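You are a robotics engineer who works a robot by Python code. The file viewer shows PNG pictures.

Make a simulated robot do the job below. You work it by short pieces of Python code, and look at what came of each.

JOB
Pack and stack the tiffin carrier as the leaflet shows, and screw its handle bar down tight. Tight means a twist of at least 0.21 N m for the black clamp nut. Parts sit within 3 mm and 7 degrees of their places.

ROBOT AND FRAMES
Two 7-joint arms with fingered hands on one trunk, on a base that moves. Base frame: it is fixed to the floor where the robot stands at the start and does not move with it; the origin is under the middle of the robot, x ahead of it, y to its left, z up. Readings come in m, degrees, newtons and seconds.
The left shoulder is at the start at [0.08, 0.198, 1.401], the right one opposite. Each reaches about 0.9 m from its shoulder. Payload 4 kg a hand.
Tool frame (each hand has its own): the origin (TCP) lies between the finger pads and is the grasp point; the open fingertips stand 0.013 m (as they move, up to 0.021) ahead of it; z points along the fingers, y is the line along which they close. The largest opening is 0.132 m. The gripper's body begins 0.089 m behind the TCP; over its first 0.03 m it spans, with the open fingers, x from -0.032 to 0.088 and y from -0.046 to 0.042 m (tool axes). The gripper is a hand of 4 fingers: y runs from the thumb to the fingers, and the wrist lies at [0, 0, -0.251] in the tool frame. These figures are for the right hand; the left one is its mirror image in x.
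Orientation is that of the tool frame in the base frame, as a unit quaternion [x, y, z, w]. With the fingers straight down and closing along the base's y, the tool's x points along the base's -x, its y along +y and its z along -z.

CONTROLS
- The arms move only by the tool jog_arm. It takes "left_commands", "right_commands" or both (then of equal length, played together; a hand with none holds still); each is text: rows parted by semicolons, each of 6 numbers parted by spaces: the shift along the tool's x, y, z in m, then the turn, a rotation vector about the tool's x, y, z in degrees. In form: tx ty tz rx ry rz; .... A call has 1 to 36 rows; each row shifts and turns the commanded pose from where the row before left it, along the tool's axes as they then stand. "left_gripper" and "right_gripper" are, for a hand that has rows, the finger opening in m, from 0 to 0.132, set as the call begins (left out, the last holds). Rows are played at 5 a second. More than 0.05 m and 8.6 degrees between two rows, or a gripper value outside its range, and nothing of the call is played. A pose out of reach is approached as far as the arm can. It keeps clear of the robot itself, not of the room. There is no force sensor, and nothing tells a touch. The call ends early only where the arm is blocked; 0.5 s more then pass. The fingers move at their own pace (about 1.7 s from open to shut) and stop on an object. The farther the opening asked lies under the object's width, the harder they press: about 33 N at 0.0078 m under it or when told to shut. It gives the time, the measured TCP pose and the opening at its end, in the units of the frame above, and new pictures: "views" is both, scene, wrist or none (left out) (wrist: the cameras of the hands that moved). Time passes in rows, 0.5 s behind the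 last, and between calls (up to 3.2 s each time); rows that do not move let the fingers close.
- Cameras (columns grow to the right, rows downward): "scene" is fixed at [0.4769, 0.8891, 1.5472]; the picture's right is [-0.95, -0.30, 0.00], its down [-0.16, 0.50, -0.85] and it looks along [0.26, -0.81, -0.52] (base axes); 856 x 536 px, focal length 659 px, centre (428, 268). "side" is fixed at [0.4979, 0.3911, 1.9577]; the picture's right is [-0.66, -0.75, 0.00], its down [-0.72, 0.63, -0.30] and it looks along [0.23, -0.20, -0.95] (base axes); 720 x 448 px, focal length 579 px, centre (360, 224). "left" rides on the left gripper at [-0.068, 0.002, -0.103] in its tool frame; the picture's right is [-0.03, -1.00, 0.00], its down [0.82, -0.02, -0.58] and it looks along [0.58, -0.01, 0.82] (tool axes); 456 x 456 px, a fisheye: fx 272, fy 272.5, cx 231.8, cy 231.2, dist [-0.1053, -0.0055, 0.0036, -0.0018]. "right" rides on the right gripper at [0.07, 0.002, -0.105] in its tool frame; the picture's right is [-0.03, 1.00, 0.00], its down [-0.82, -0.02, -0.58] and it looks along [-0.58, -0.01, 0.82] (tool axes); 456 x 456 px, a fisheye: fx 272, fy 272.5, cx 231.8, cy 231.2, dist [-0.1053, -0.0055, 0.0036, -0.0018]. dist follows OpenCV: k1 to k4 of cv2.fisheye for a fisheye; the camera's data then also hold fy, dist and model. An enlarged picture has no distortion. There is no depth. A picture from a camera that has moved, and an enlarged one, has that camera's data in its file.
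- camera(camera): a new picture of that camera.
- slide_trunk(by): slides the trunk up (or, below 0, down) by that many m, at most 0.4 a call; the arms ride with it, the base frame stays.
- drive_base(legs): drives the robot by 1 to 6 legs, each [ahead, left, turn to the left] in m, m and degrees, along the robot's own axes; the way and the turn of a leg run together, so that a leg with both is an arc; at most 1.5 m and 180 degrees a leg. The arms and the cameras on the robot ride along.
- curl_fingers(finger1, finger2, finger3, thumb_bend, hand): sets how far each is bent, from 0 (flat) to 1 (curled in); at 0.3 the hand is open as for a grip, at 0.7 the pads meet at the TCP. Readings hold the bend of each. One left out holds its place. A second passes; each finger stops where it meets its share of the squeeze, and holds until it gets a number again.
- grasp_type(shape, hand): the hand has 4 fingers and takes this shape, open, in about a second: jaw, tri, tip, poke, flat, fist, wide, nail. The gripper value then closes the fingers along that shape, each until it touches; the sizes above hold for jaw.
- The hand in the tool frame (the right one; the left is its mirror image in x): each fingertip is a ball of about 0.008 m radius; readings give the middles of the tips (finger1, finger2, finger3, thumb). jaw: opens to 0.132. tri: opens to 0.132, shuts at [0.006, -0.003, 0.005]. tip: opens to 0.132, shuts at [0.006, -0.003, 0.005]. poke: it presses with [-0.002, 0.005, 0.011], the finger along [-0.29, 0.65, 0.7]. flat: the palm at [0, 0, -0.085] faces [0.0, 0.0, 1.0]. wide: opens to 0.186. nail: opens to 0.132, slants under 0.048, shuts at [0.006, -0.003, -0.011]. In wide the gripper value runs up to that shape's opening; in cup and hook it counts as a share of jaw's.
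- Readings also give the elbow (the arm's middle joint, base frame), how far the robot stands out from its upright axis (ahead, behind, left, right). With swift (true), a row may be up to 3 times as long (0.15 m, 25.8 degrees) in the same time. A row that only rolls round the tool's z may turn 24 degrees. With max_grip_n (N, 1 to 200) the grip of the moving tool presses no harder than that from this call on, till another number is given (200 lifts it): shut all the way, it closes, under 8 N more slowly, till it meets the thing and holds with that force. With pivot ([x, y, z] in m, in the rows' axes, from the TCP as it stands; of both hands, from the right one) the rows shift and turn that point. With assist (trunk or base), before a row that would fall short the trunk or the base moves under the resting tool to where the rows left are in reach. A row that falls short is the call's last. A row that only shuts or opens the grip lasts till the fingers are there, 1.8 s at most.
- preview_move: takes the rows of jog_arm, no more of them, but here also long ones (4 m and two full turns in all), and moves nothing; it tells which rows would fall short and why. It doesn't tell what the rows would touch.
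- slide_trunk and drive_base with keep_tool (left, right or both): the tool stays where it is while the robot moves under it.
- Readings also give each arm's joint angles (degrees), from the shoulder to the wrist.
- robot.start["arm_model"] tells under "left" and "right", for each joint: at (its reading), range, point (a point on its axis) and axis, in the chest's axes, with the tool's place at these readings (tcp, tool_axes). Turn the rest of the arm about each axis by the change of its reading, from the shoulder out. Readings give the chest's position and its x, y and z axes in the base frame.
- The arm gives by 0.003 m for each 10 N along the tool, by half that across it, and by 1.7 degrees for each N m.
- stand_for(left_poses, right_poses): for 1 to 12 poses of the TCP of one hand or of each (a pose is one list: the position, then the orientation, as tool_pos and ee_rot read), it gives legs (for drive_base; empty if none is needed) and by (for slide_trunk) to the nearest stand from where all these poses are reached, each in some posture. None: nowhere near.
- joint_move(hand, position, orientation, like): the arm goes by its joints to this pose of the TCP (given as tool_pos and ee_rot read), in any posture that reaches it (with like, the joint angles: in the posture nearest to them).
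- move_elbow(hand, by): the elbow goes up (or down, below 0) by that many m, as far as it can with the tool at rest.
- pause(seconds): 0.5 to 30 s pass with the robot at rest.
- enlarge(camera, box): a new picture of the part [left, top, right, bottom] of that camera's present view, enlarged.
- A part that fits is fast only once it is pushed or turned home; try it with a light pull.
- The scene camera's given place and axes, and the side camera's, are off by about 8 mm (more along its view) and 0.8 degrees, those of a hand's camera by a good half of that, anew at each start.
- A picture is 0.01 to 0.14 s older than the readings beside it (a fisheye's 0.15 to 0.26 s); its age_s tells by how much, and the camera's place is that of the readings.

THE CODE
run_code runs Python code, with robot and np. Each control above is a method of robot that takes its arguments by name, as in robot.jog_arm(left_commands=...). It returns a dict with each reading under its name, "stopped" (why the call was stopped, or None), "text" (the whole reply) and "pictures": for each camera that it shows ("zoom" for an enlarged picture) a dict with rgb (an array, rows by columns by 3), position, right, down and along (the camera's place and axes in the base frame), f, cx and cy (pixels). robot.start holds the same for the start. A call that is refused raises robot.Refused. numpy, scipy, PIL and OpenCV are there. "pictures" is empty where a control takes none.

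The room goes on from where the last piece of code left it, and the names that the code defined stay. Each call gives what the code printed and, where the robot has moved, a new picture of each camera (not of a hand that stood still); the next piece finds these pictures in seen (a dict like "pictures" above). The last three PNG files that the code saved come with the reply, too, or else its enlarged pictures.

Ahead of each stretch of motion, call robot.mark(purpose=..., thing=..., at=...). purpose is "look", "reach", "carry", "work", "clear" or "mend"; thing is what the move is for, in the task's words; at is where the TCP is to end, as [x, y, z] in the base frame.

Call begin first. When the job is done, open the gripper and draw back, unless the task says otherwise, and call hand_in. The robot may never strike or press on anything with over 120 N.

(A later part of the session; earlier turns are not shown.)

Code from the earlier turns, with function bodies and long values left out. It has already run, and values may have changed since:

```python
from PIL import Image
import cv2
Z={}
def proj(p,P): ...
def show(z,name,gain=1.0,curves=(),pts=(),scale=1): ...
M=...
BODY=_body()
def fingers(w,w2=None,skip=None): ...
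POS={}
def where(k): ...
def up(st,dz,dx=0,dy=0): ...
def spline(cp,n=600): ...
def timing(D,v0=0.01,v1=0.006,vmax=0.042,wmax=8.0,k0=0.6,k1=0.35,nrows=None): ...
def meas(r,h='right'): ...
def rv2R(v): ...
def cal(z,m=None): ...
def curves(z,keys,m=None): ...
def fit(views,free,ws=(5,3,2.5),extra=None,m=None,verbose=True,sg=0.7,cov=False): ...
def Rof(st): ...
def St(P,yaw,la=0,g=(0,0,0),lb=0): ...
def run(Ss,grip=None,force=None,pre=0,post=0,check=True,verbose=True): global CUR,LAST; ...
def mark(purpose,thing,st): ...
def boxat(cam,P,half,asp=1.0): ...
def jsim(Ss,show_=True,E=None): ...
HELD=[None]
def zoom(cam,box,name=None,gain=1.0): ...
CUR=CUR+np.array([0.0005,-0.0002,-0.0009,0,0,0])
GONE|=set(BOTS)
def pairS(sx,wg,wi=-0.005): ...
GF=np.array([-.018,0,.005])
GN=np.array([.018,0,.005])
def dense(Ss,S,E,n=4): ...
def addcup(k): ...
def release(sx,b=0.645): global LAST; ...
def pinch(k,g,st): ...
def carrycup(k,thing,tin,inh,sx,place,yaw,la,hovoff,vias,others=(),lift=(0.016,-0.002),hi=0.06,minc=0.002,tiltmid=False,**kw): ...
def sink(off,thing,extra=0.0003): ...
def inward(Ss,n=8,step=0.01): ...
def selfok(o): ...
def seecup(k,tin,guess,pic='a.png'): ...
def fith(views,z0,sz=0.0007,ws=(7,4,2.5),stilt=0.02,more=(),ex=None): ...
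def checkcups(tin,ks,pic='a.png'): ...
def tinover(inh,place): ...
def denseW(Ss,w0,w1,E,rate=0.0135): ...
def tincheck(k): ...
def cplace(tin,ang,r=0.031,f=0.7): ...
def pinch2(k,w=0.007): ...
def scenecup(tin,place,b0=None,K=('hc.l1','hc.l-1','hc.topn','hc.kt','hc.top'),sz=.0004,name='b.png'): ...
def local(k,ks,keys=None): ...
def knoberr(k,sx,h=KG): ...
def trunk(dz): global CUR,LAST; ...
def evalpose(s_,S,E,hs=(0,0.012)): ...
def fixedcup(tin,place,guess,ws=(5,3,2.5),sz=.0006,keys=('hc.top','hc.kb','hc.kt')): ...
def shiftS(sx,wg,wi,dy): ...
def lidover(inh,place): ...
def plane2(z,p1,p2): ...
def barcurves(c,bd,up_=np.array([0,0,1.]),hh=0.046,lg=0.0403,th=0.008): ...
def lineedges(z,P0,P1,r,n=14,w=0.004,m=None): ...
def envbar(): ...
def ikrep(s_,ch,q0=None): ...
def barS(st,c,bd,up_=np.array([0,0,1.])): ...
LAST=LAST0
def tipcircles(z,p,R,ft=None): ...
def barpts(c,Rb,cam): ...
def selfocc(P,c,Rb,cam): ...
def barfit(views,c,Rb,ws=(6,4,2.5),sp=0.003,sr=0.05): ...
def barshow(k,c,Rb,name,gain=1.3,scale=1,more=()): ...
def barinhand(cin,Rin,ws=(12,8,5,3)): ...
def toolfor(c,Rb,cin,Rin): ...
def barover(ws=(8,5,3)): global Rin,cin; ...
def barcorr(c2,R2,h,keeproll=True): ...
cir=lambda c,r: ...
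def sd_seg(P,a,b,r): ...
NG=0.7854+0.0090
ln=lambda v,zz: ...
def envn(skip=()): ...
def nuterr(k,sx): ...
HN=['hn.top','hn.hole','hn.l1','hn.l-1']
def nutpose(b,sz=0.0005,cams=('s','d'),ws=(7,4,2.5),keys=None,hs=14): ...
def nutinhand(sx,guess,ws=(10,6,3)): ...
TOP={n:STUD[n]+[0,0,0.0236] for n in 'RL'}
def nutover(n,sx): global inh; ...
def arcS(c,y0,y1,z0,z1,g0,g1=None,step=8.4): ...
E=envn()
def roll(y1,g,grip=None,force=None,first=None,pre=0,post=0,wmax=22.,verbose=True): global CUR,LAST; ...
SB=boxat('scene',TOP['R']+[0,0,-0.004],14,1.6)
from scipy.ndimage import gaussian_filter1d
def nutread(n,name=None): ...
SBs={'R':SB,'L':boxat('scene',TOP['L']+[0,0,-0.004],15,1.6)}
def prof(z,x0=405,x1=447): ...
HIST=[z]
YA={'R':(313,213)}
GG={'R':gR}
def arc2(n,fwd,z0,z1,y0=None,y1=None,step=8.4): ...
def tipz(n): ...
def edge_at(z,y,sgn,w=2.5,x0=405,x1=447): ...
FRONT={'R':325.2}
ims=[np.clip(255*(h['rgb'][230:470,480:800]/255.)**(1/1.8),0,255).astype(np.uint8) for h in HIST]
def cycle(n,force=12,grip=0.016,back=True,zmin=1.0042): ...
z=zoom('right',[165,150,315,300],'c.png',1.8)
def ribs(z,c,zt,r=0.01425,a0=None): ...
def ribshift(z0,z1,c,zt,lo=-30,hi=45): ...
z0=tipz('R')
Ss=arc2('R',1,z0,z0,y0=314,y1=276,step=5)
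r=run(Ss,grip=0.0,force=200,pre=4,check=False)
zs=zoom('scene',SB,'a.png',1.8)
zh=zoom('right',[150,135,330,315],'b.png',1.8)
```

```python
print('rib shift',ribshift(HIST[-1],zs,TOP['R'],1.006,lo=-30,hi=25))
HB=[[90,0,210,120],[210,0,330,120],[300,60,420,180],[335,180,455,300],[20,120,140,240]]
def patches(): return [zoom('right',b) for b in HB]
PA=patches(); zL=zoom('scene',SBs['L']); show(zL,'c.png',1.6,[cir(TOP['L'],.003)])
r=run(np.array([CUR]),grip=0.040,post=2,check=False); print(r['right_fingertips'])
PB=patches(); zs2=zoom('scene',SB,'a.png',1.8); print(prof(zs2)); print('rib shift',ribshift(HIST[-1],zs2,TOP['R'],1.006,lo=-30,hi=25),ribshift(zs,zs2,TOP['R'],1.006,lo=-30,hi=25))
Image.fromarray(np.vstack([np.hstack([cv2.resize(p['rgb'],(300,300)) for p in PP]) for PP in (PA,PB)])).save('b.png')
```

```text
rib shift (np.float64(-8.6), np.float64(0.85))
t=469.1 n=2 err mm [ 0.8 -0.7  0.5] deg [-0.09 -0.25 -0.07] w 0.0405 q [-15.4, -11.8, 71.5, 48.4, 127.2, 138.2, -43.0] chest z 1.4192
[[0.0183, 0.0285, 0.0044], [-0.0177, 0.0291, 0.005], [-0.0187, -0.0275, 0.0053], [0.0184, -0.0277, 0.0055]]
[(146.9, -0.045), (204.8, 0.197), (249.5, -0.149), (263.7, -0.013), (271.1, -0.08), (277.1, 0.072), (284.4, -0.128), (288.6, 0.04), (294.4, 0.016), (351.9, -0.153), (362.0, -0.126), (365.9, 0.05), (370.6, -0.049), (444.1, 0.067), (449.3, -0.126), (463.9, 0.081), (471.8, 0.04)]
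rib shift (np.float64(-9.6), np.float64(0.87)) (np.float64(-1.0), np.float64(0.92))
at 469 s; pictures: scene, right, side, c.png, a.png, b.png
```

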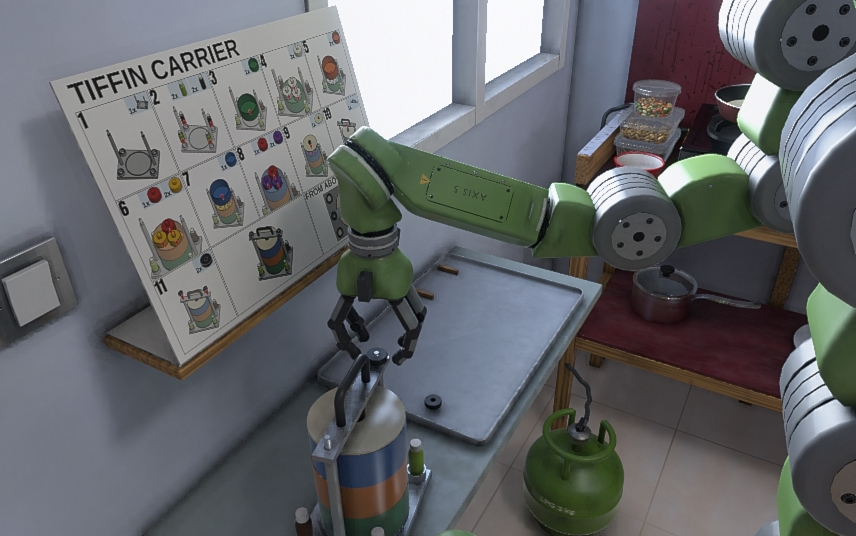

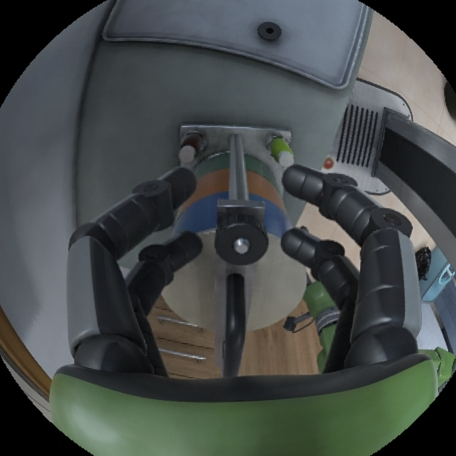

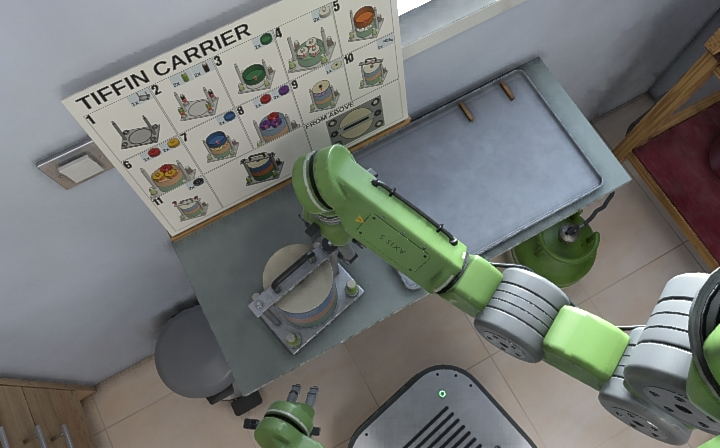

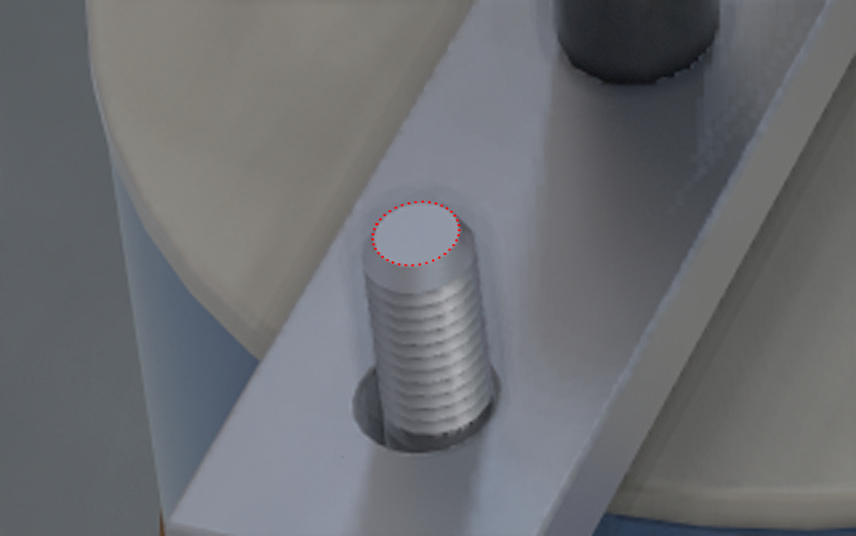

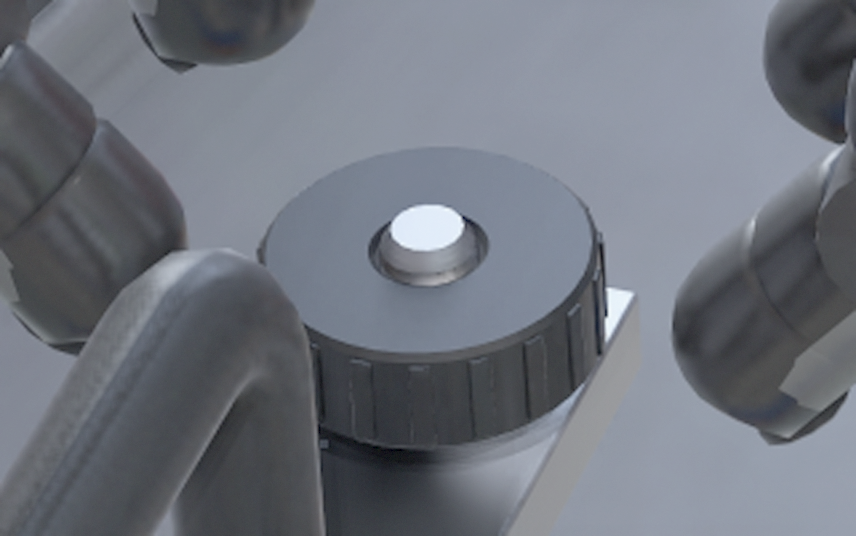

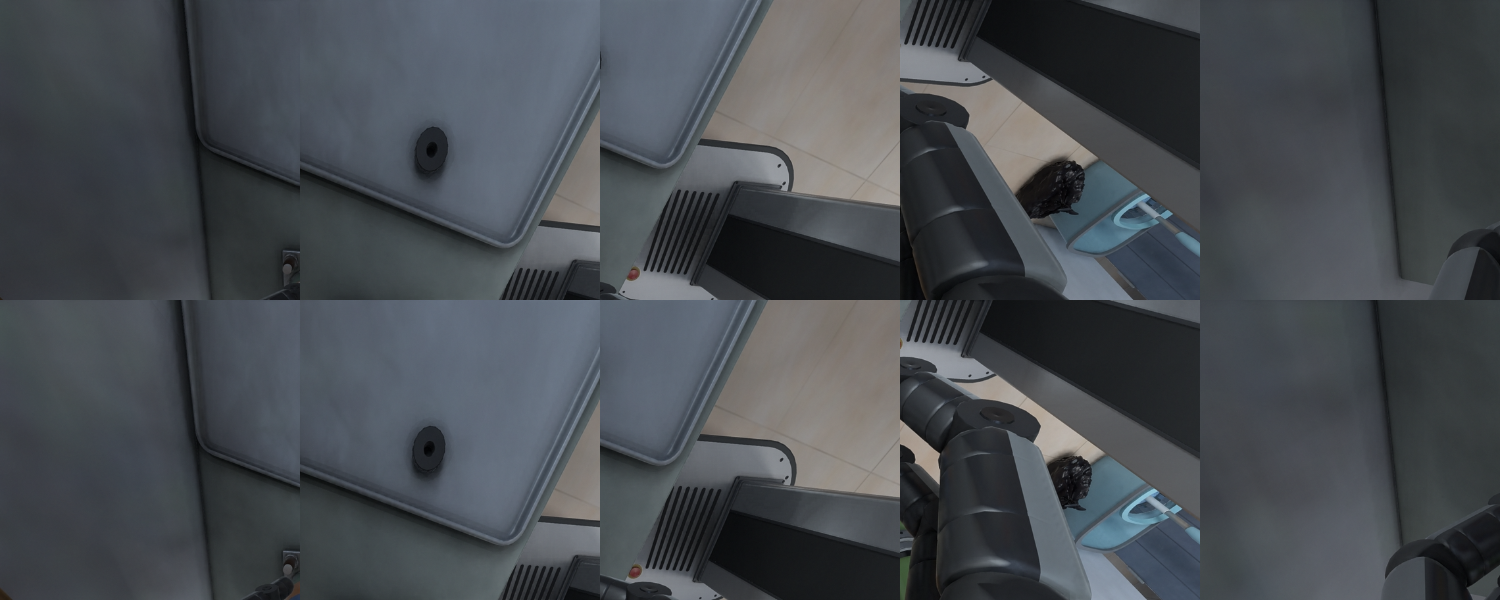

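```python
from scipy.optimize import least_squares
def springback(PA,PB,name='a.png'):
    rays=[];ims=[]
    for a,b in zip(PA,PB):
        f=lambda z:cv2.createCLAHE(2.0,(4,4)).apply(cv2.GaussianBlur(cv2.cvtColor(z['rgb'],cv2.COLOR_RGB2GRAY),(0,0),1.0))
        ga,gb=f(a),f(b); pts=cv2.goodFeaturesToTrack(ga,60,0.03,12,blockSize=9); im=a['rgb'].copy()
        if pts is None: ims.append(im); continue
        p1,ok,er=cv2.calcOpticalFlowPyrLK(ga,gb,pts,None,winSize=(31,31),maxLevel=2); p0,ok2,_=cv2.calcOpticalFlowPyrLK(gb,ga,p1,None,winSize=(31,31),maxLevel=2)
        good=(ok[:,0]>0)&(ok2[:,0]>0)&(np.linalg.norm(p0-pts,axis=2)[:,0]<0.15)&(er[:,0]<14)
        for z,P,L in ((a,pts,0),(b,p1,1)):
            tp,tR=z['tool']; Rz=tR.T@np.c_[z['right'],z['down'],z['along']]; u=np.c_[(P[good,0,0]+.5-z['cx'])/z['f'],(P[good,0,1]+.5-z['cy'])/z['f'],np.ones(good.sum())]@Rz.T; u/=np.linalg.norm(u,axis=1)[:,None]
            if L==0: ua=u
            else: ub=u
        for k,(x,y) in enumerate(zip(ua,ub)): rays.append(np.r_[x,y,len(ims),pts[good][k,0]])
        ims.append(im)
    rays=np.array(rays); tp,tR=PA[0]['tool']; co=np.array([0.07,0.002,-0.105]); o=tp+tR@co; d=rays[:,:3]@tR.T
    t=(0.785-o[2])/np.minimum(d[:,2],-1e-3); H=o+t[:,None]*d; ont=(E['table'](H-[0,0,0.008])<0.004); t=np.where(ont,t,np.minimum((0.1-o[2])/np.minimum(d[:,2],-1e-3),2.5))
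    X=co+rays[:,:3]*t[:,None]
    def res(x):
        Y=(X-x[3:]*1e-3)@rv2R(np.radians(x[:3]))-co; Y/=np.linalg.norm(Y,axis=1)[:,None]; return np.r_[np.degrees(Y-rays[:,3:6]).ravel()/0.03,x[3:]/1.0]
    s=least_squares(res,np.zeros(6),loss='soft_l1'); s=least_squares(res,s.x,loss='cauchy'); rr=np.linalg.norm(res(s.x)[:-3].reshape(-1,3),axis=1)*0.03
    for r_,e,on in zip(rays,rr,ont): cv2.circle(ims[int(r_[6])],(int(r_[7]),int(r_[8])),4,((0,255,0) if on else (0,255,255)) if e<0.06 else (255,0,0),-1)
    Image.fromarray(np.hstack([cv2.resize(i,(300,300)) for i in ims])).save(name)
    print('n',len(rr),'inliers',(rr<0.06).sum(),'turn about tool x,y,z deg',s.x[:3].round(2),'shift mm',s.x[3:].round(2),'-> N m',round(s.x[2]/1.7,2)); return s.x
x=springback(PA,PB)
```

```text
n 75 inliers 55 turn about tool x,y,z deg [ 0.05 -0.08  0.97] shift mm [ 0.42  0.02 -1.17] -> N m 0.57
at 469 s; pictures: a.png
```

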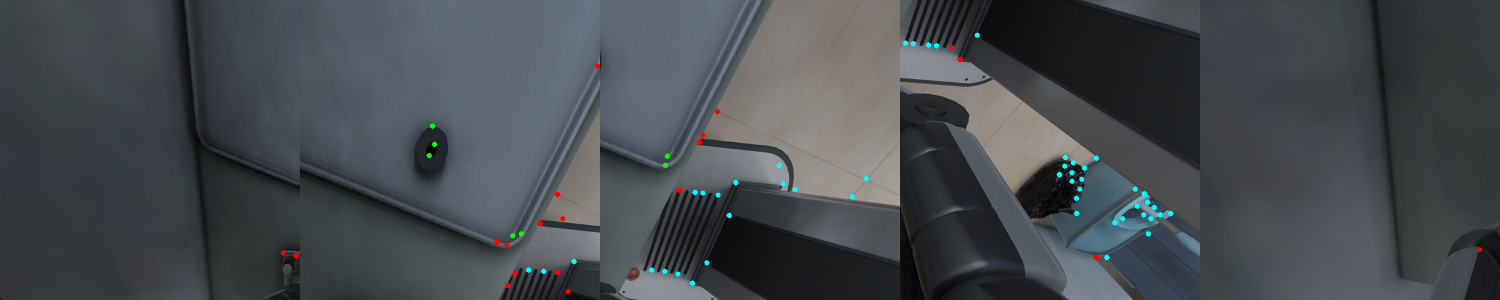

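```python
print(where('nut1'),GONE,HELD)
ch=np.array(LAST['chest position']); E=envn(skip=('nut1','nut2')); print(list(E))
for sx,G in((1,GN),(-1,GF)):
    for yaw in range(260,390,15):
        g=St(np.r_[where('nut1')[:2],NG],yaw,0,G); S=np.vstack([BODY,fingers(0.035,skip=None)])
        print(sx,yaw,evalpose(g,S,{k:f for k,f in E.items() if k!='table'}))
```

```text
[0.7227 0.111  0.788 ] {'orange', 'yellow1', 'white3', 'red1', 'red2', 'nut2', 'white1', 'white2', 'green', 'bb1', 'lidk', 'gb2', 'hole1', 'yellow2', 'purple1', 'blue', 'gb1', 'hole2', 'bb2', 'purple2'} [True]
['wall', 'ledge', 'leaflet', 'table', 'rodR', 'rodL', 'purple1', 'white3', 'yellow1', 'white1', 'white2', 'yellow2', 'red1', 'red2', 'purple2', 'gb1', 'bb1', 'gb2', 'bb2', 'green', 'orange', 'blue', 'lidk', 'flat', 'handle', 'rim']
1 260 -5rim fa79 e0 J5 148 J6 102 J7 -22
1 275 -8rim fa83 e0 J5 148 J6 102 J7 -37
1 290 -8rim fa87 e0 J5 148 J6 102 J7 -52
1 305 -8rim fa91 e0 J5 148 J6 102 J7 -68
1 320 -7rim fa94 e0 J5 148 J6 103 J7 -83
1 335 -3rim fa95 e0 J5 148 J6 103 J7 -99
1 350 3rim fa96 e0 J5 148 J6 103 J7 -115
1 365 4rim fa95 e0 J5 148 J6 103 J7 -130
1 380 6rim fa93 e0 J5 148 J6 102 J7 -146
-1 260 31rim fa78 e0 J5 148 J6 102 J7 -27
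-1 275 23rim fa73 e0 J5 148 J6 102 J7 -42
-1 290 15rim fa69 e0 J5 149 J6 101 J7 -57
-1 305 9rim fa65 e0 J5 149 J6 101 J7 -71
-1 320 5rim fa63 e0 J5 149 J6 101 J7 -86
-1 335 3rim fa61 e0 J5 149 J6 101 J7 -100
-1 350 2rim fa61 e0 J5 149 J6 101 J7 -115
-1 365 -4rim fa61 e0 J5 149 J6 101 J7 -129
-1 380 -8rim fa63 e0 J5 149 J6 101 J7 -143
at 469 s; pictures: none, as the robot has not moved
```

```python
POS['nutR']=np.r_[TOP['R'][:2],0.993]
def envm(skip=()):
    E=envn(skip=tuple(skip)+('nut2',)); E['nutR']=lambda P:np.maximum(np.hypot(P[...,0]-TOP['R'][0],P[...,1]-TOP['R'][1])-0.0145,np.maximum(P[...,2]-1.0065,0.993-P[...,2])); return E
E=envm(); g=St(np.r_[where('nut1')[:2],NG],360,0,GN); h=up(g,0.016); print(CUR,g)
cp=[CUR,up(CUR,0.012,0,-0.004),np.r_[0.742,0.20,1.035,290,0,0],np.r_[0.712,0.125,0.97,335,0,0],up(h,0.06),h]
Ss=timing(spline(cp),v0=0.007,k0=0.45,k1=.25,vmax=0.036); print(len(Ss))
S=np.vstack([BODY,fingers(0.038)]); dense(Ss,S,E); o=jsim(Ss); print(selfok(o)); print(o[::3].round(0))
```

```text
[  0.7525   0.2468   1.0092 276.       0.       0.    ] [  0.7047   0.111    0.7994 360.       0.       0.    ]
19
3nutR 2nutR 4nutR 9nutR 15nutR 20nutR 15ledg 13ledg 12ledg 12ledg 12ledg 21ledg 46ledg 49nut1 35nut1 24nut1 16nut1 10nut1
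q end [   3.  -21.   61.   40.  151.   95. -122.] max J5,J6 151.0 141.0 J7 -124.0 -43.0 err 0.1 side 194.0 forearm 92 ledge
True
[[ -15.  -12.   71.   48.  128.  138.  -43.    0.  207.]
 [ -12.  -17.   79.   47.  125.  141.  -58.    0.  207.]
 [  -6.  -25.   84.   47.  130.  134.  -82.    0.  205.]
 [  -0.  -30.   83.   47.  136.  125. -105.    0.  198.]
 [   3.  -29.   74.   45.  144.  110. -122.    0.  194.]
 [   3.  -24.   66.   41.  149.  100. -123.    0.  194.]
 [   3.  -21.   61.   40.  151.   95. -122.    0.  194.]]
at 469 s; pictures: none, as the robot has not moved
```

```python
cp=[CUR,up(CUR,0.014,0,-0.004),np.r_[0.740,0.20,1.035,288,0,0],np.r_[0.711,0.125,0.97,333,0,0],up(h,0.06),h]
Ss=timing(spline(cp),v0=0.007,k0=0.45,k1=.25,vmax=0.036); dense(Ss,np.vstack([BODY,fingers(0.040)]),E)
mark('reach','second black clamp nut',g); r=run(Ss)
d,ax,ks,p,R=nuterr('nut1',1); show(Z[ks[0]],'a.png',1.8,curves(Z[ks[0]],['nut1.top','nut1.hole'])+tipcircles(Z[ks[0]],p,R),scale=2); show(Z[ks[1]],'b.png',1.8,curves(Z[ks[1]],['nut1.top','nut1.hole']),scale=2)
```

```text
4nutR 3nutR 5nutR 9nutR 16nutR 22nutR 18ledg 15ledg 13ledg 13ledg 13ledg 22ledg 46ledg 49nut1 35nut1 24nut1 17nut1 11nut1
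t=473.8 n=18 err mm [ 0.4 -0.3 -1.9] deg [-0.23 -0.23 -0.  ] w 0.04 q [3.3, -21.4, 60.8, 40.1, 151.5, 94.7, -121.3] chest z 1.4216
n 96 median 0.99 inl 0.51
cam off [-0.4  0.  -0.4  0.   0.  -0. ] seen-cmd mm [ 0.5  1.  -2.9] [-0.2  -0.22 -0.01]
tip-nut along x 0.5 across 0.9 height over tray 22.1
at 474 s; pictures: scene, right, side, a.png, b.png
```

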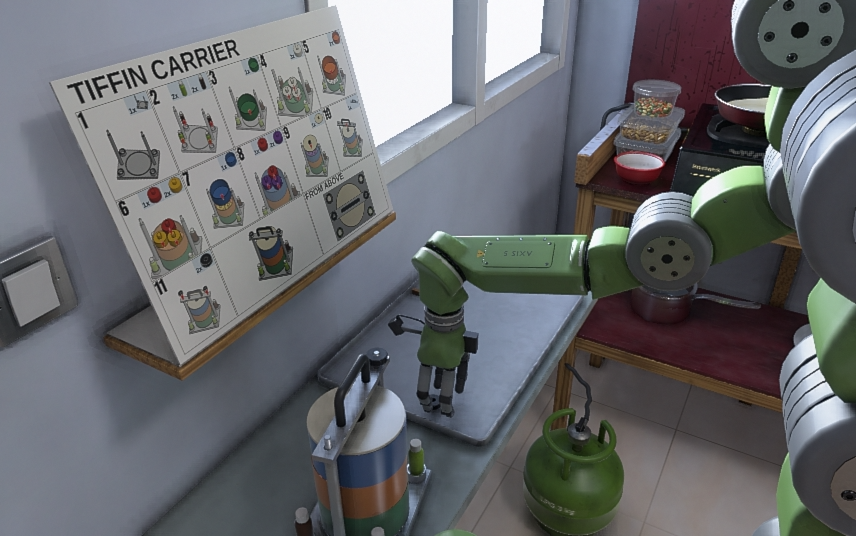

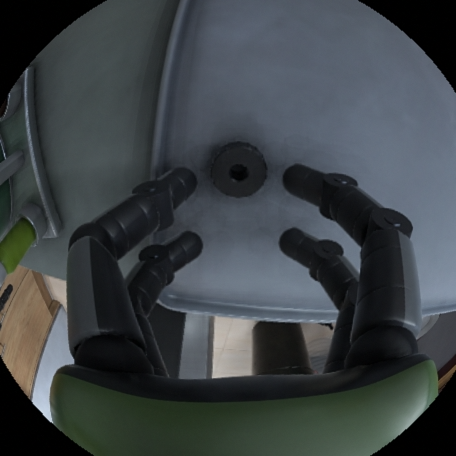

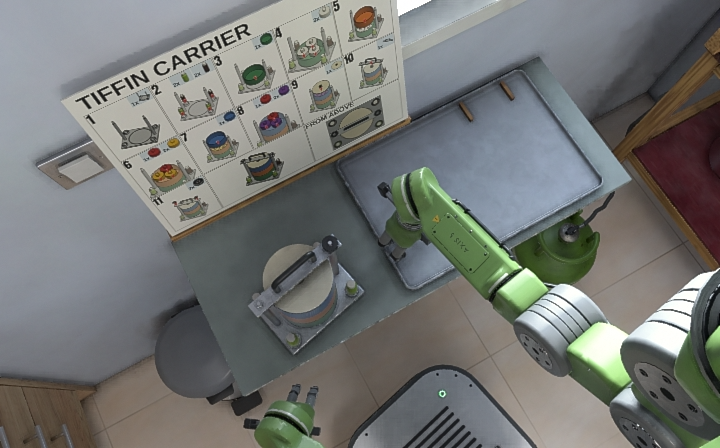

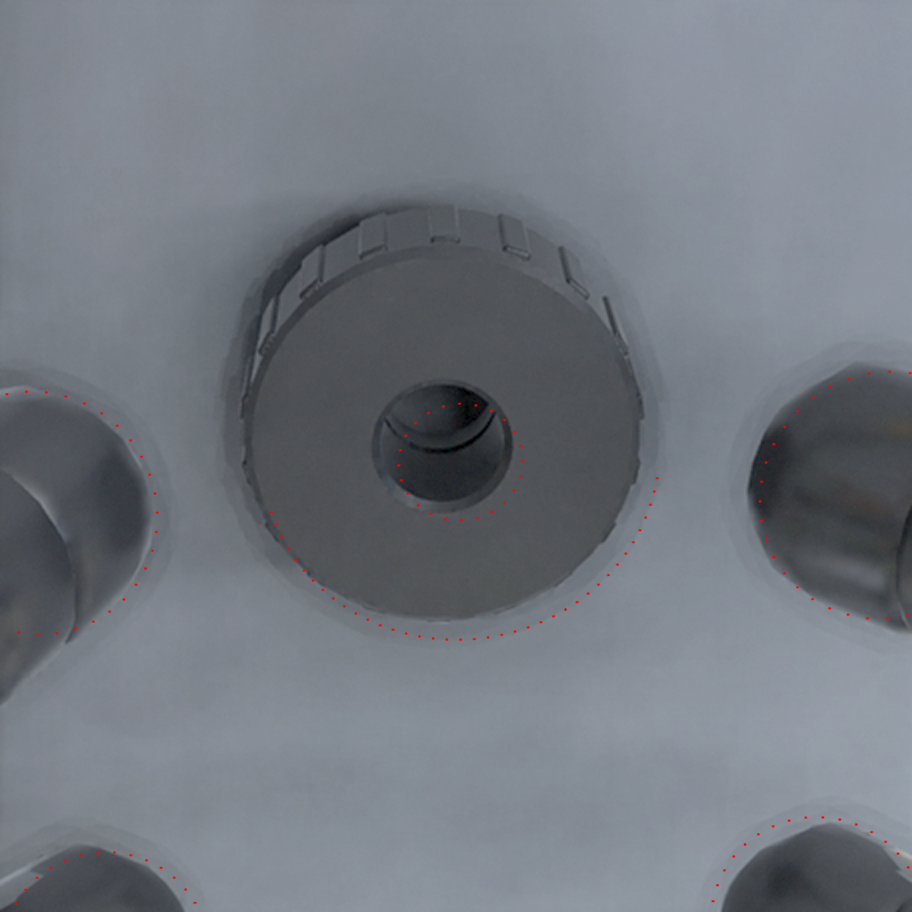

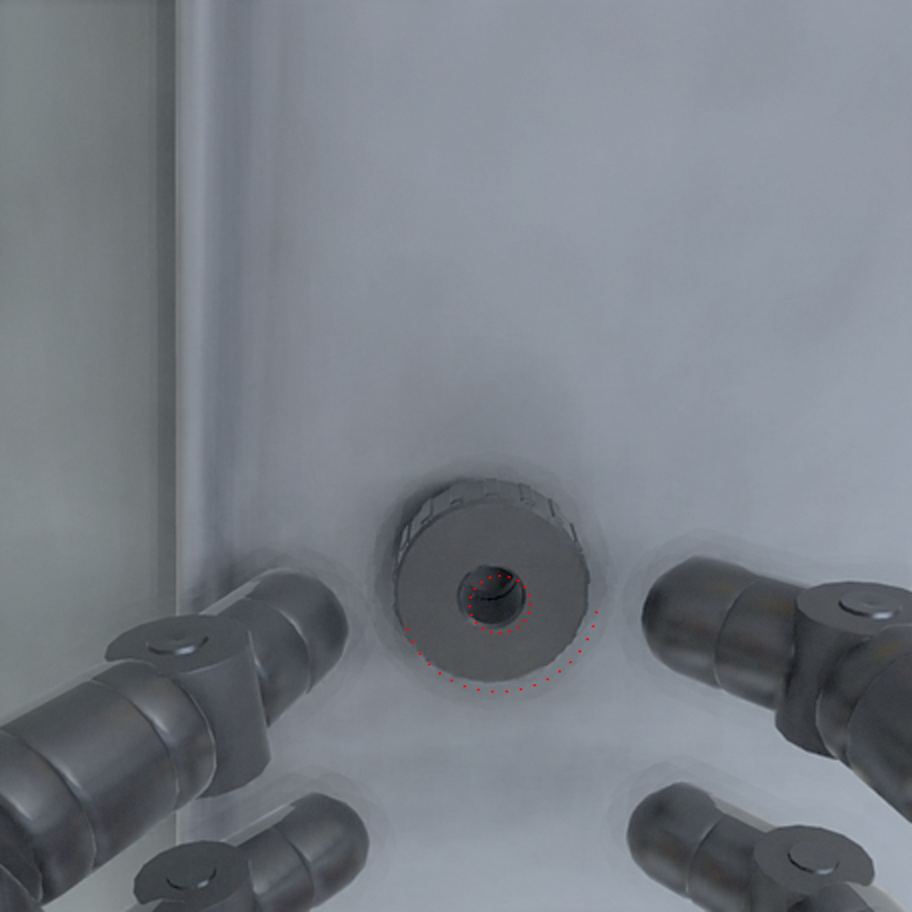

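```python
z=Z[ks[0]]; b=np.r_[where('nut1')[:2],0.7854]+[0.0011,0.0013,0]; M.update(hx=b[0],hy=b[1],hz=b[2],htx=0,hty=0)
m,rep=fit({ks[0]:['hn.top','hn.hole','hn.bot']},['hx','hy','hz'],ws=(4,3,2),extra=lambda mm:[(mm['hz']-b[2])/0.001]); hb=np.array([m['hx'],m['hy'],m['hz']]); M.update(hx=hb[0],hy=hb[1],hz=hb[2]); print(rep)
nt=R.T@(hb-p); print('nut bottom in tool',(nt*1000).round(1)); show(z,'a.png',1.8,curves(z,['hn.top','hn.hole','hn.bot']),scale=2)
```

```text
n 100 median 0.41 inl 0.84
[('gp81_z0', 'hn.top', 39, 0.5), ('gp81_z0', 'hn.hole', 24, 0.15), ('gp81_z0', 'hn.bot', 37, 0.54)]
nut bottom in tool [18.4 -0.4 28.3]
at 474 s; pictures: a.png
```

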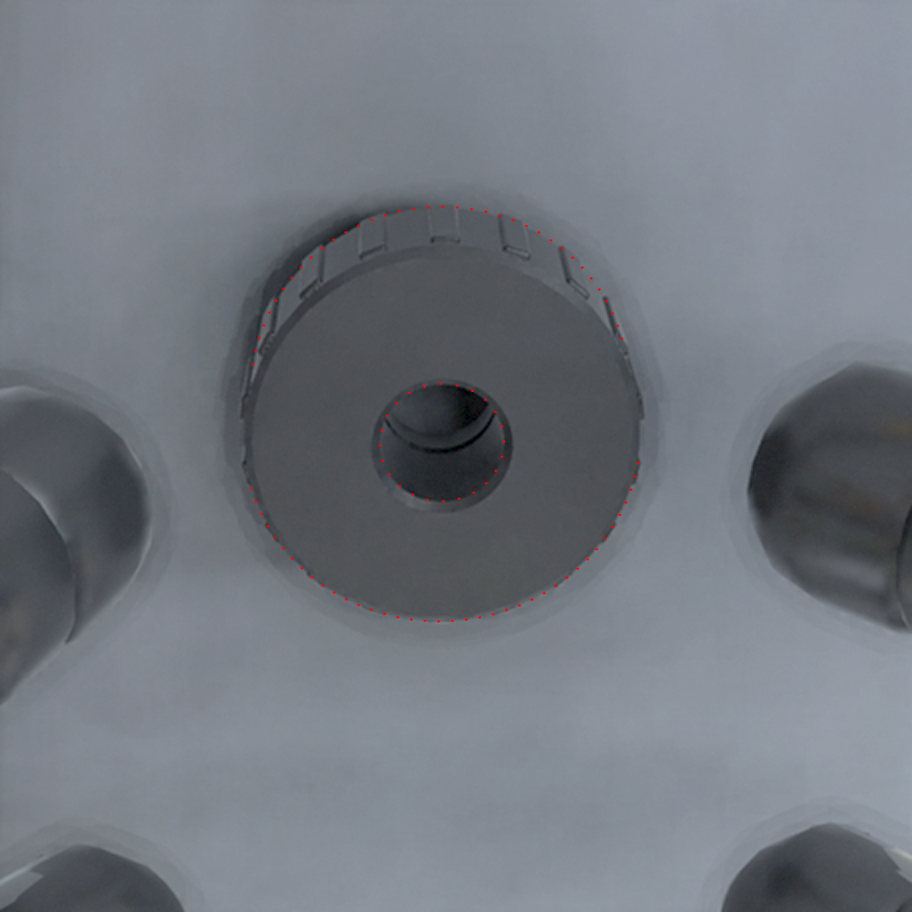

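```python
s1=CUR.copy(); s1[:3]+=Rof(CUR)@np.array([0.0003,-0.0004,0.0144])
Ss=timing(spline([CUR,s1]),v0=0.005,v1=0.003); r=run(Ss,grip=0.035,check=False)
r=run(np.array([CUR]),grip=0.016,force=12,post=2,check=False); print(r['right_fingertips'])
inh,ks,hb=nutinhand(1,np.array([0.018,0,0.0138])); show(Z[ks[0]],'a.png',1.8,curves(Z[ks[0]],['hn.top','hn.hole','hn.bot']),scale=2)
z=zoom('scene',boxat('scene',hb+[0,0,.01],20,1.6),'b.png',1.8)
```

```text
t=474.7 n=3 err mm [ 1.4 -0.4 -0.5] deg [-0.23 -0.23 -0.  ] w 0.0336 q [3.3, -19.3, 58.0, 38.8, 152.5, 92.3, -120.3] chest z 1.4216
t=476.1 n=2 err mm [ 1.5 -0.5 -0.3] deg [-0.23 -0.23  0.11] w 0.0191 q [3.3, -19.3, 58.0, 38.8, 152.5, 92.3, -120.3] chest z 1.4216
[[0.019, 0.0186, 0.005], [-0.0174, 0.0059, 0.0009], [-0.0184, -0.0063, 0.0014], [0.0182, -0.0175, 0.0057]]
n 94 median 0.73 inl 0.57
nut bottom in tool [16.4  0.6 14.6] [('hn.top', 29, 1.2), ('hn.hole', 29, 0.39), ('hn.bot', 36, 0.69)]
at 476 s; pictures: scene, right, side, a.png, b.png
```

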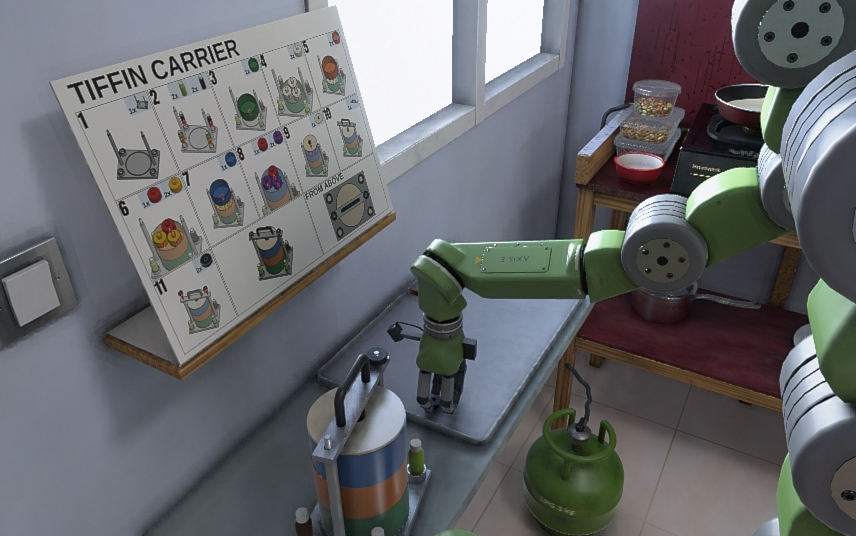

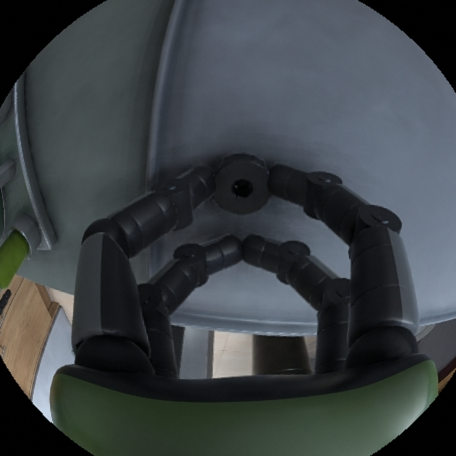

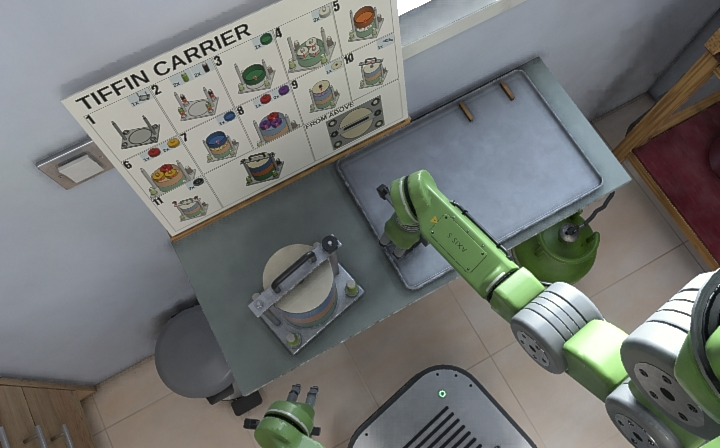

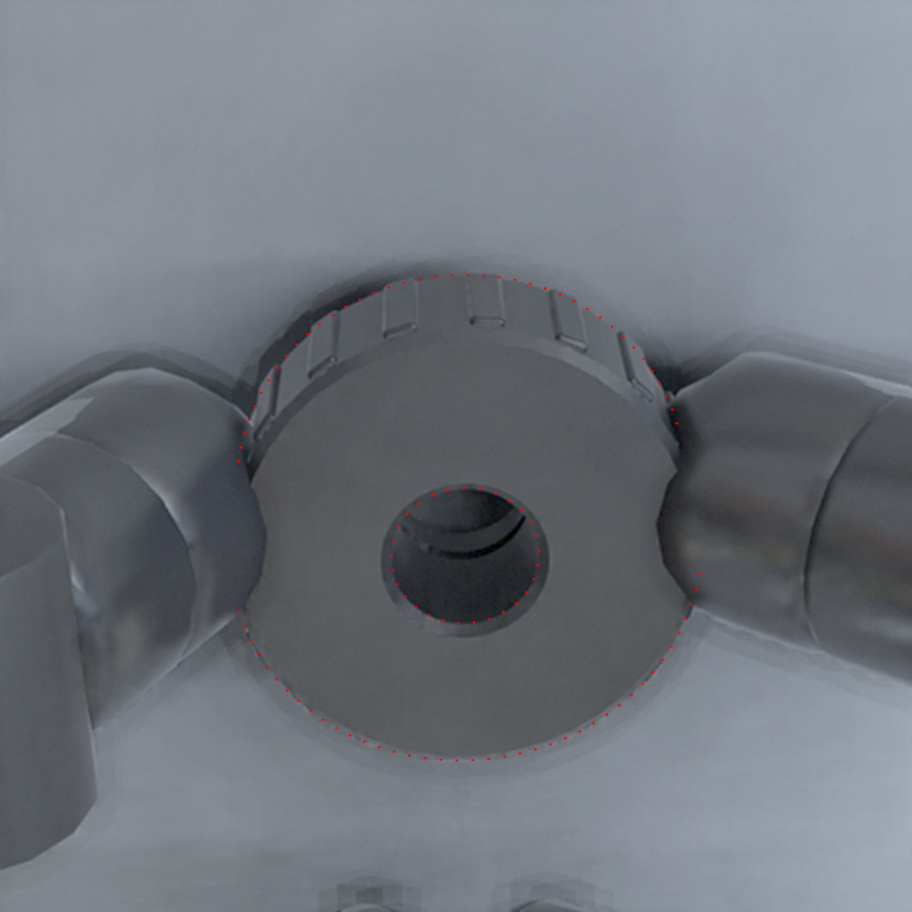

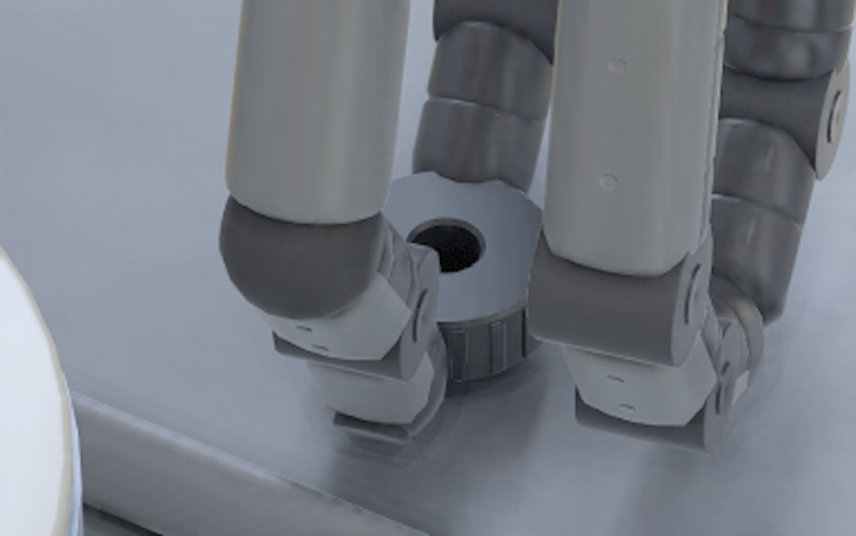

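```python
inh=np.array([0.0168,0.0005,0.0143]); E=envm(skip=('nut1',))
HS2=np.array([[inh[0]+0.0115*np.cos(a),inh[1]+0.0115*np.sin(a),inh[2]-0.003,0.003] for a in np.radians(np.arange(0,360,30))])
S=np.vstack([BODY,pairS(1,0.022),HS2])
hv=St(TOP['L']+[0,0,0.0045],330,0,inh); print(CUR,hv)
cp=[CUR,up(CUR,0.06),np.r_[0.700,0.16,1.02,352,0,0],np.r_[0.690,0.30,1.055,340,0,0],np.r_[0.70,0.425,1.06,331,0,0],up(hv,0.022),hv]
Ss=timing(spline(cp),v0=0.006,k0=0.45,k1=.25,vmax=0.036); print(len(Ss)); dense(Ss,S,E); o=jsim(Ss); print(selfok(o)); print(o[::3].round(0))
for yaw in (335,331,327,215,211,207):
    s_=St(np.r_[TOP['L'][:2],1.0042],yaw,0,GN); print(yaw,evalpose(s_,np.vstack([BODY,fingers(0.036)]),{k:f for k,f in E.items() if k not in('flat','rodL')},hs=(0,)))
```

```text
[  0.705    0.1114   0.801  360.       0.       0.    ] [  0.7344   0.4278   1.0278 330.       0.       0.    ]
22
1tabl 9tabl 20tabl 35rim 52ledg 27ledg 24ledg 27ledg 26nutR 20nutR 18nutR 22hand 22hand 21hand 19hand 19hand 22hand 19hand 12hand 7hand 4hand
q end [-37.   8.  61.  37. 130. 134. -73.] max J5,J6 152.0 144.0 J7 -125.0 -73.0 err 0.2 side 195.0 forearm 92 ledge
True
[[   3.  -19.   58.   39.  152.   92. -120.    0.  195.]
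 [   3.  -24.   65.   41.  150.   99. -123.    0.  195.]
 [  -1.  -33.   80.   47.  141.  117. -125.    0.  199.]
 [  -9.  -36.   93.   48.  131.  133. -119.    0.  214.]
 [ -24.  -27.   91.   46.  124.  142. -102.    0.  229.]
 [ -36.   -9.   80.   40.  123.  144.  -85.    0.  212.]
 [ -37.    6.   67.   36.  127.  139.  -76.    0.  200.]
 [ -37.    8.   61.   37.  130.  134.  -73.    0.  200.]]
335 2hand fa153 e0 J5 125 J6 141 J7 -83
331 4hand fa153 e0 J5 125 J6 141 J7 -79
327 7hand fa153 e0 J5 126 J6 141 J7 -75
215 7hand fa130 e0 J5 129 J6 136 J7 39
211 4hand fa129 e0 J5 129 J6 136 J7 42
207 2hand fa129 e0 J5 129 J6 136 J7 46
at 476 s; pictures: none, as the robot has not moved
```

```python
hv=St(TOP['L']+[-0.0005,0.001,0.005],328,0,inh)
cp=[CUR,up(CUR,0.06),np.r_[0.700,0.16,1.02,352,0,0],np.r_[0.690,0.30,1.055,339,0,0],np.r_[0.70,0.427,1.06,329,0,0],up(hv,0.022),hv]
Ss=timing(spline(cp),v0=0.006,k0=0.45,k1=.25,vmax=0.036)
mark('carry','second black clamp nut',up(hv,-0.017)); r=run(Ss); print(r['right_fingertips'])
GONE.add('nut1'); d=nutover('L',1)
```

```text
t=481.3 n=21 err mm [-0.6  0.7  0.3] deg [ 0.06 -0.08 -0.14] w 0.019 q [-36.7, 9.1, 55.9, 44.3, 125.7, 140.5, -75.4] chest z 1.4169
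[[0.019, 0.0186, 0.005], [-0.0174, 0.0059, 0.0009], [-0.0184, -0.0063, 0.0014], [0.0182, -0.0175, 0.0057]]
n 94 median 0.44 inl 0.82
nut bottom in tool [16.5  0.8 15.1] [('hn.top', 36, 0.46), ('hn.hole', 29, 0.27), ('hn.bot', 29, 0.72)]
by readings [-1.9  2.4  4.9]
n 79 median 0.36 inl 0.86
fixed cams [-0.  -1.6  2.1] [('s', 'hn.top', 13, 0.1), ('s', 'hn.hole', 50, 0.37), ('s', 'hn.l-1', 5, 0.64), ('s', 'hn.bot', 11, 0.31)]
at 481 s; pictures: scene, right, side, b.png, c.png, a.png
```

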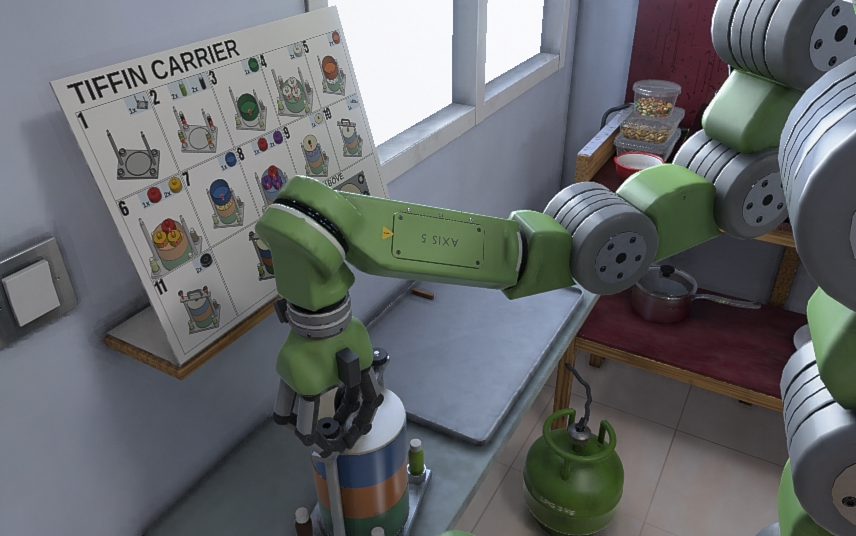

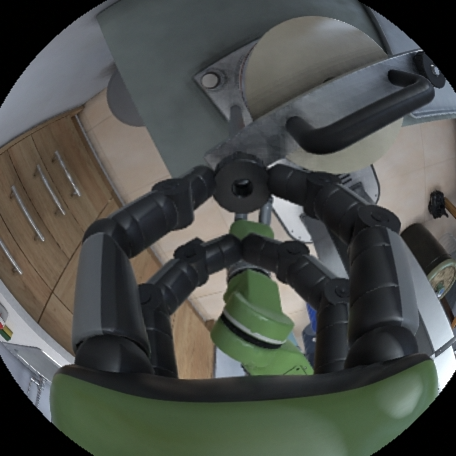

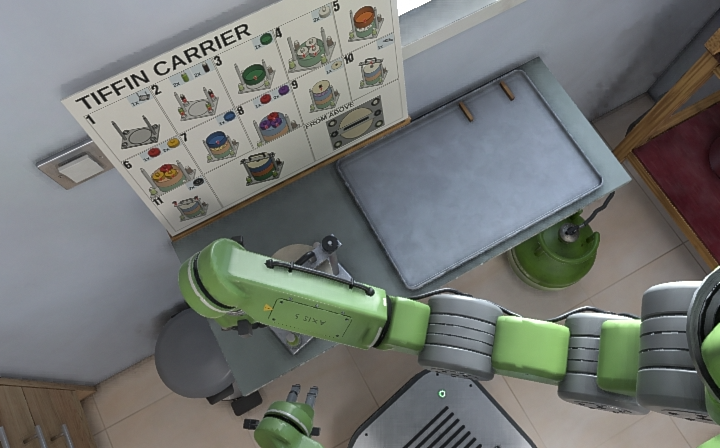

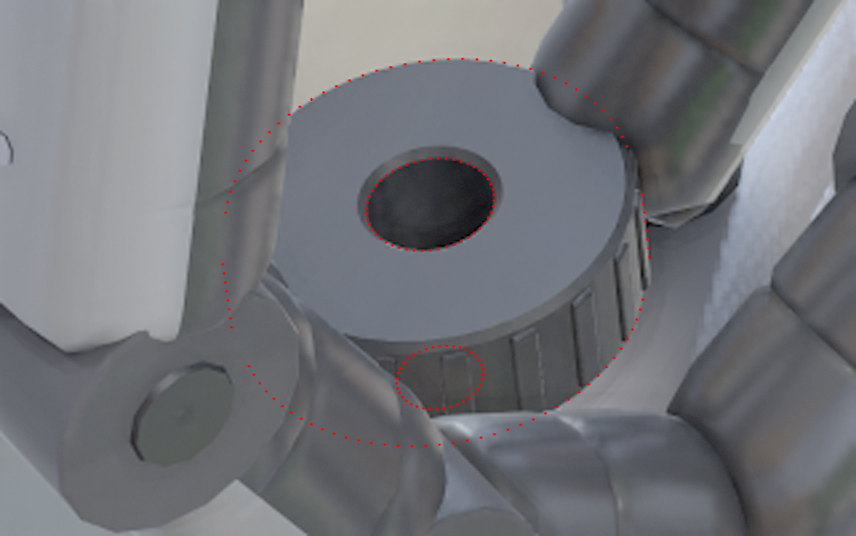

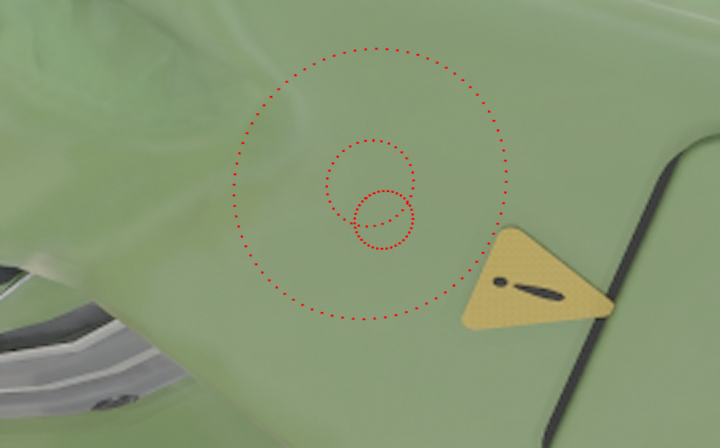

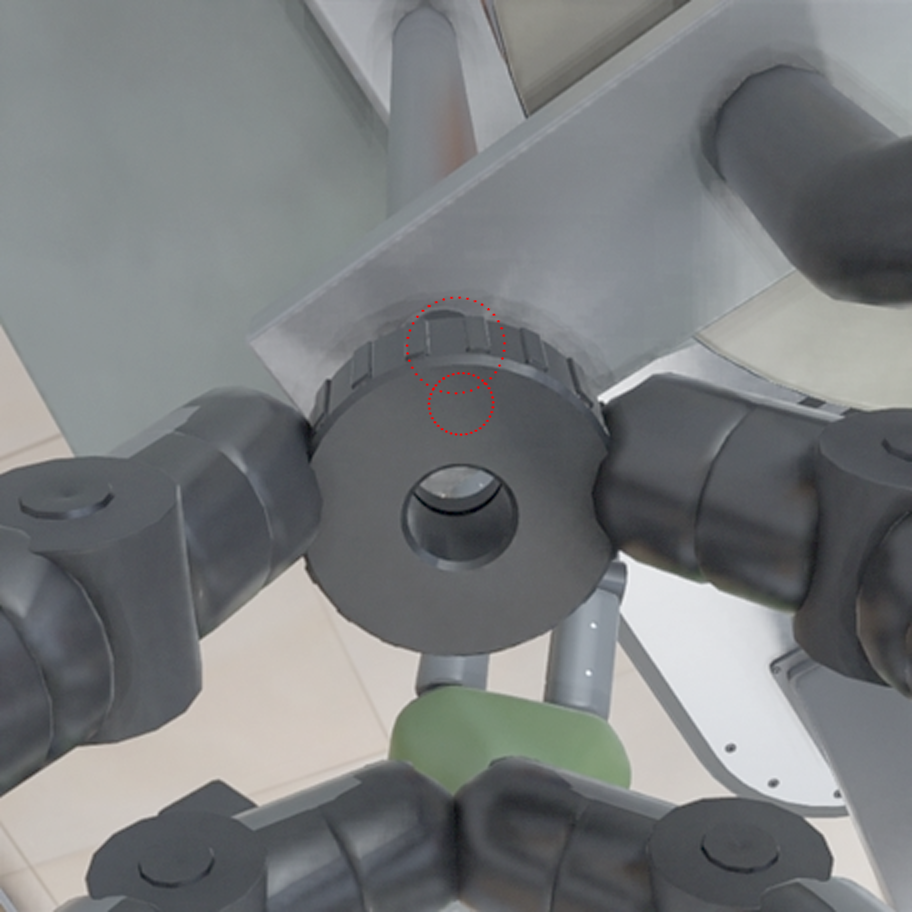

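```python
inh=np.array([0.0166,0.0006,0.0149])
Ss=np.array([CUR,up(CUR,-0.002,0.0009,-0.0005),up(CUR,-0.0045,0.001,-0.0005),up(CUR,-0.0065,0.001,-0.0005),up(CUR,-0.0085,0.001,-0.0005)]); r=run(Ss,check=False); print(r['right_fingertips'])
i2,ks,hb=nutinhand(1,inh); p,R=meas(LAST); b=p+R@inh; print('by readings',((b-TOP['L'])*1000).round(1))
b=TOP['L']+[0,0,-0.004]; hb,rep=nutpose(b,sz=0.0003,cams=('s',),ws=(14,8,4,2.5)); print('scene',((hb-TOP['L'])*1000).round(1),rep)
show(Z['s'],'b.png',1.8,curves(Z['s'],HN+['hn.bot'])+[cir(TOP['L'],.003)]); show(Z[ks[0]],'a.png',1.8,scale=2)
```

```text
t=482.5 n=4 err mm [-0.7  0.1 -0.5] deg [ 0.09 -0.11 -0.03] w 0.019 q [-36.6, 9.4, 54.1, 44.9, 126.9, 138.7, -74.2] chest z 1.4169
[[0.019, 0.0186, 0.005], [-0.0174, 0.0059, 0.0009], [-0.0184, -0.0063, 0.0014], [0.0182, -0.0175, 0.0057]]
n 94 median 0.54 inl 0.69
nut bottom in tool [16.7  0.7 14.8] [('hn.top', 31, 0.2), ('hn.hole', 29, 0.97), ('hn.bot', 34, 1.12)]
by readings [-0.4  0.6 -4.6]
n 85 median 0.84 inl 0.61
scene [ 0.1  0.2 -4.2] [('s', 'hn.top', 16, 1.22), ('s', 'hn.hole', 50, 0.57), ('s', 'hn.l-1', 8, 0.97), ('s', 'hn.bot', 11, 0.84)]
at 483 s; pictures: scene, right, side, b.png, a.png
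```

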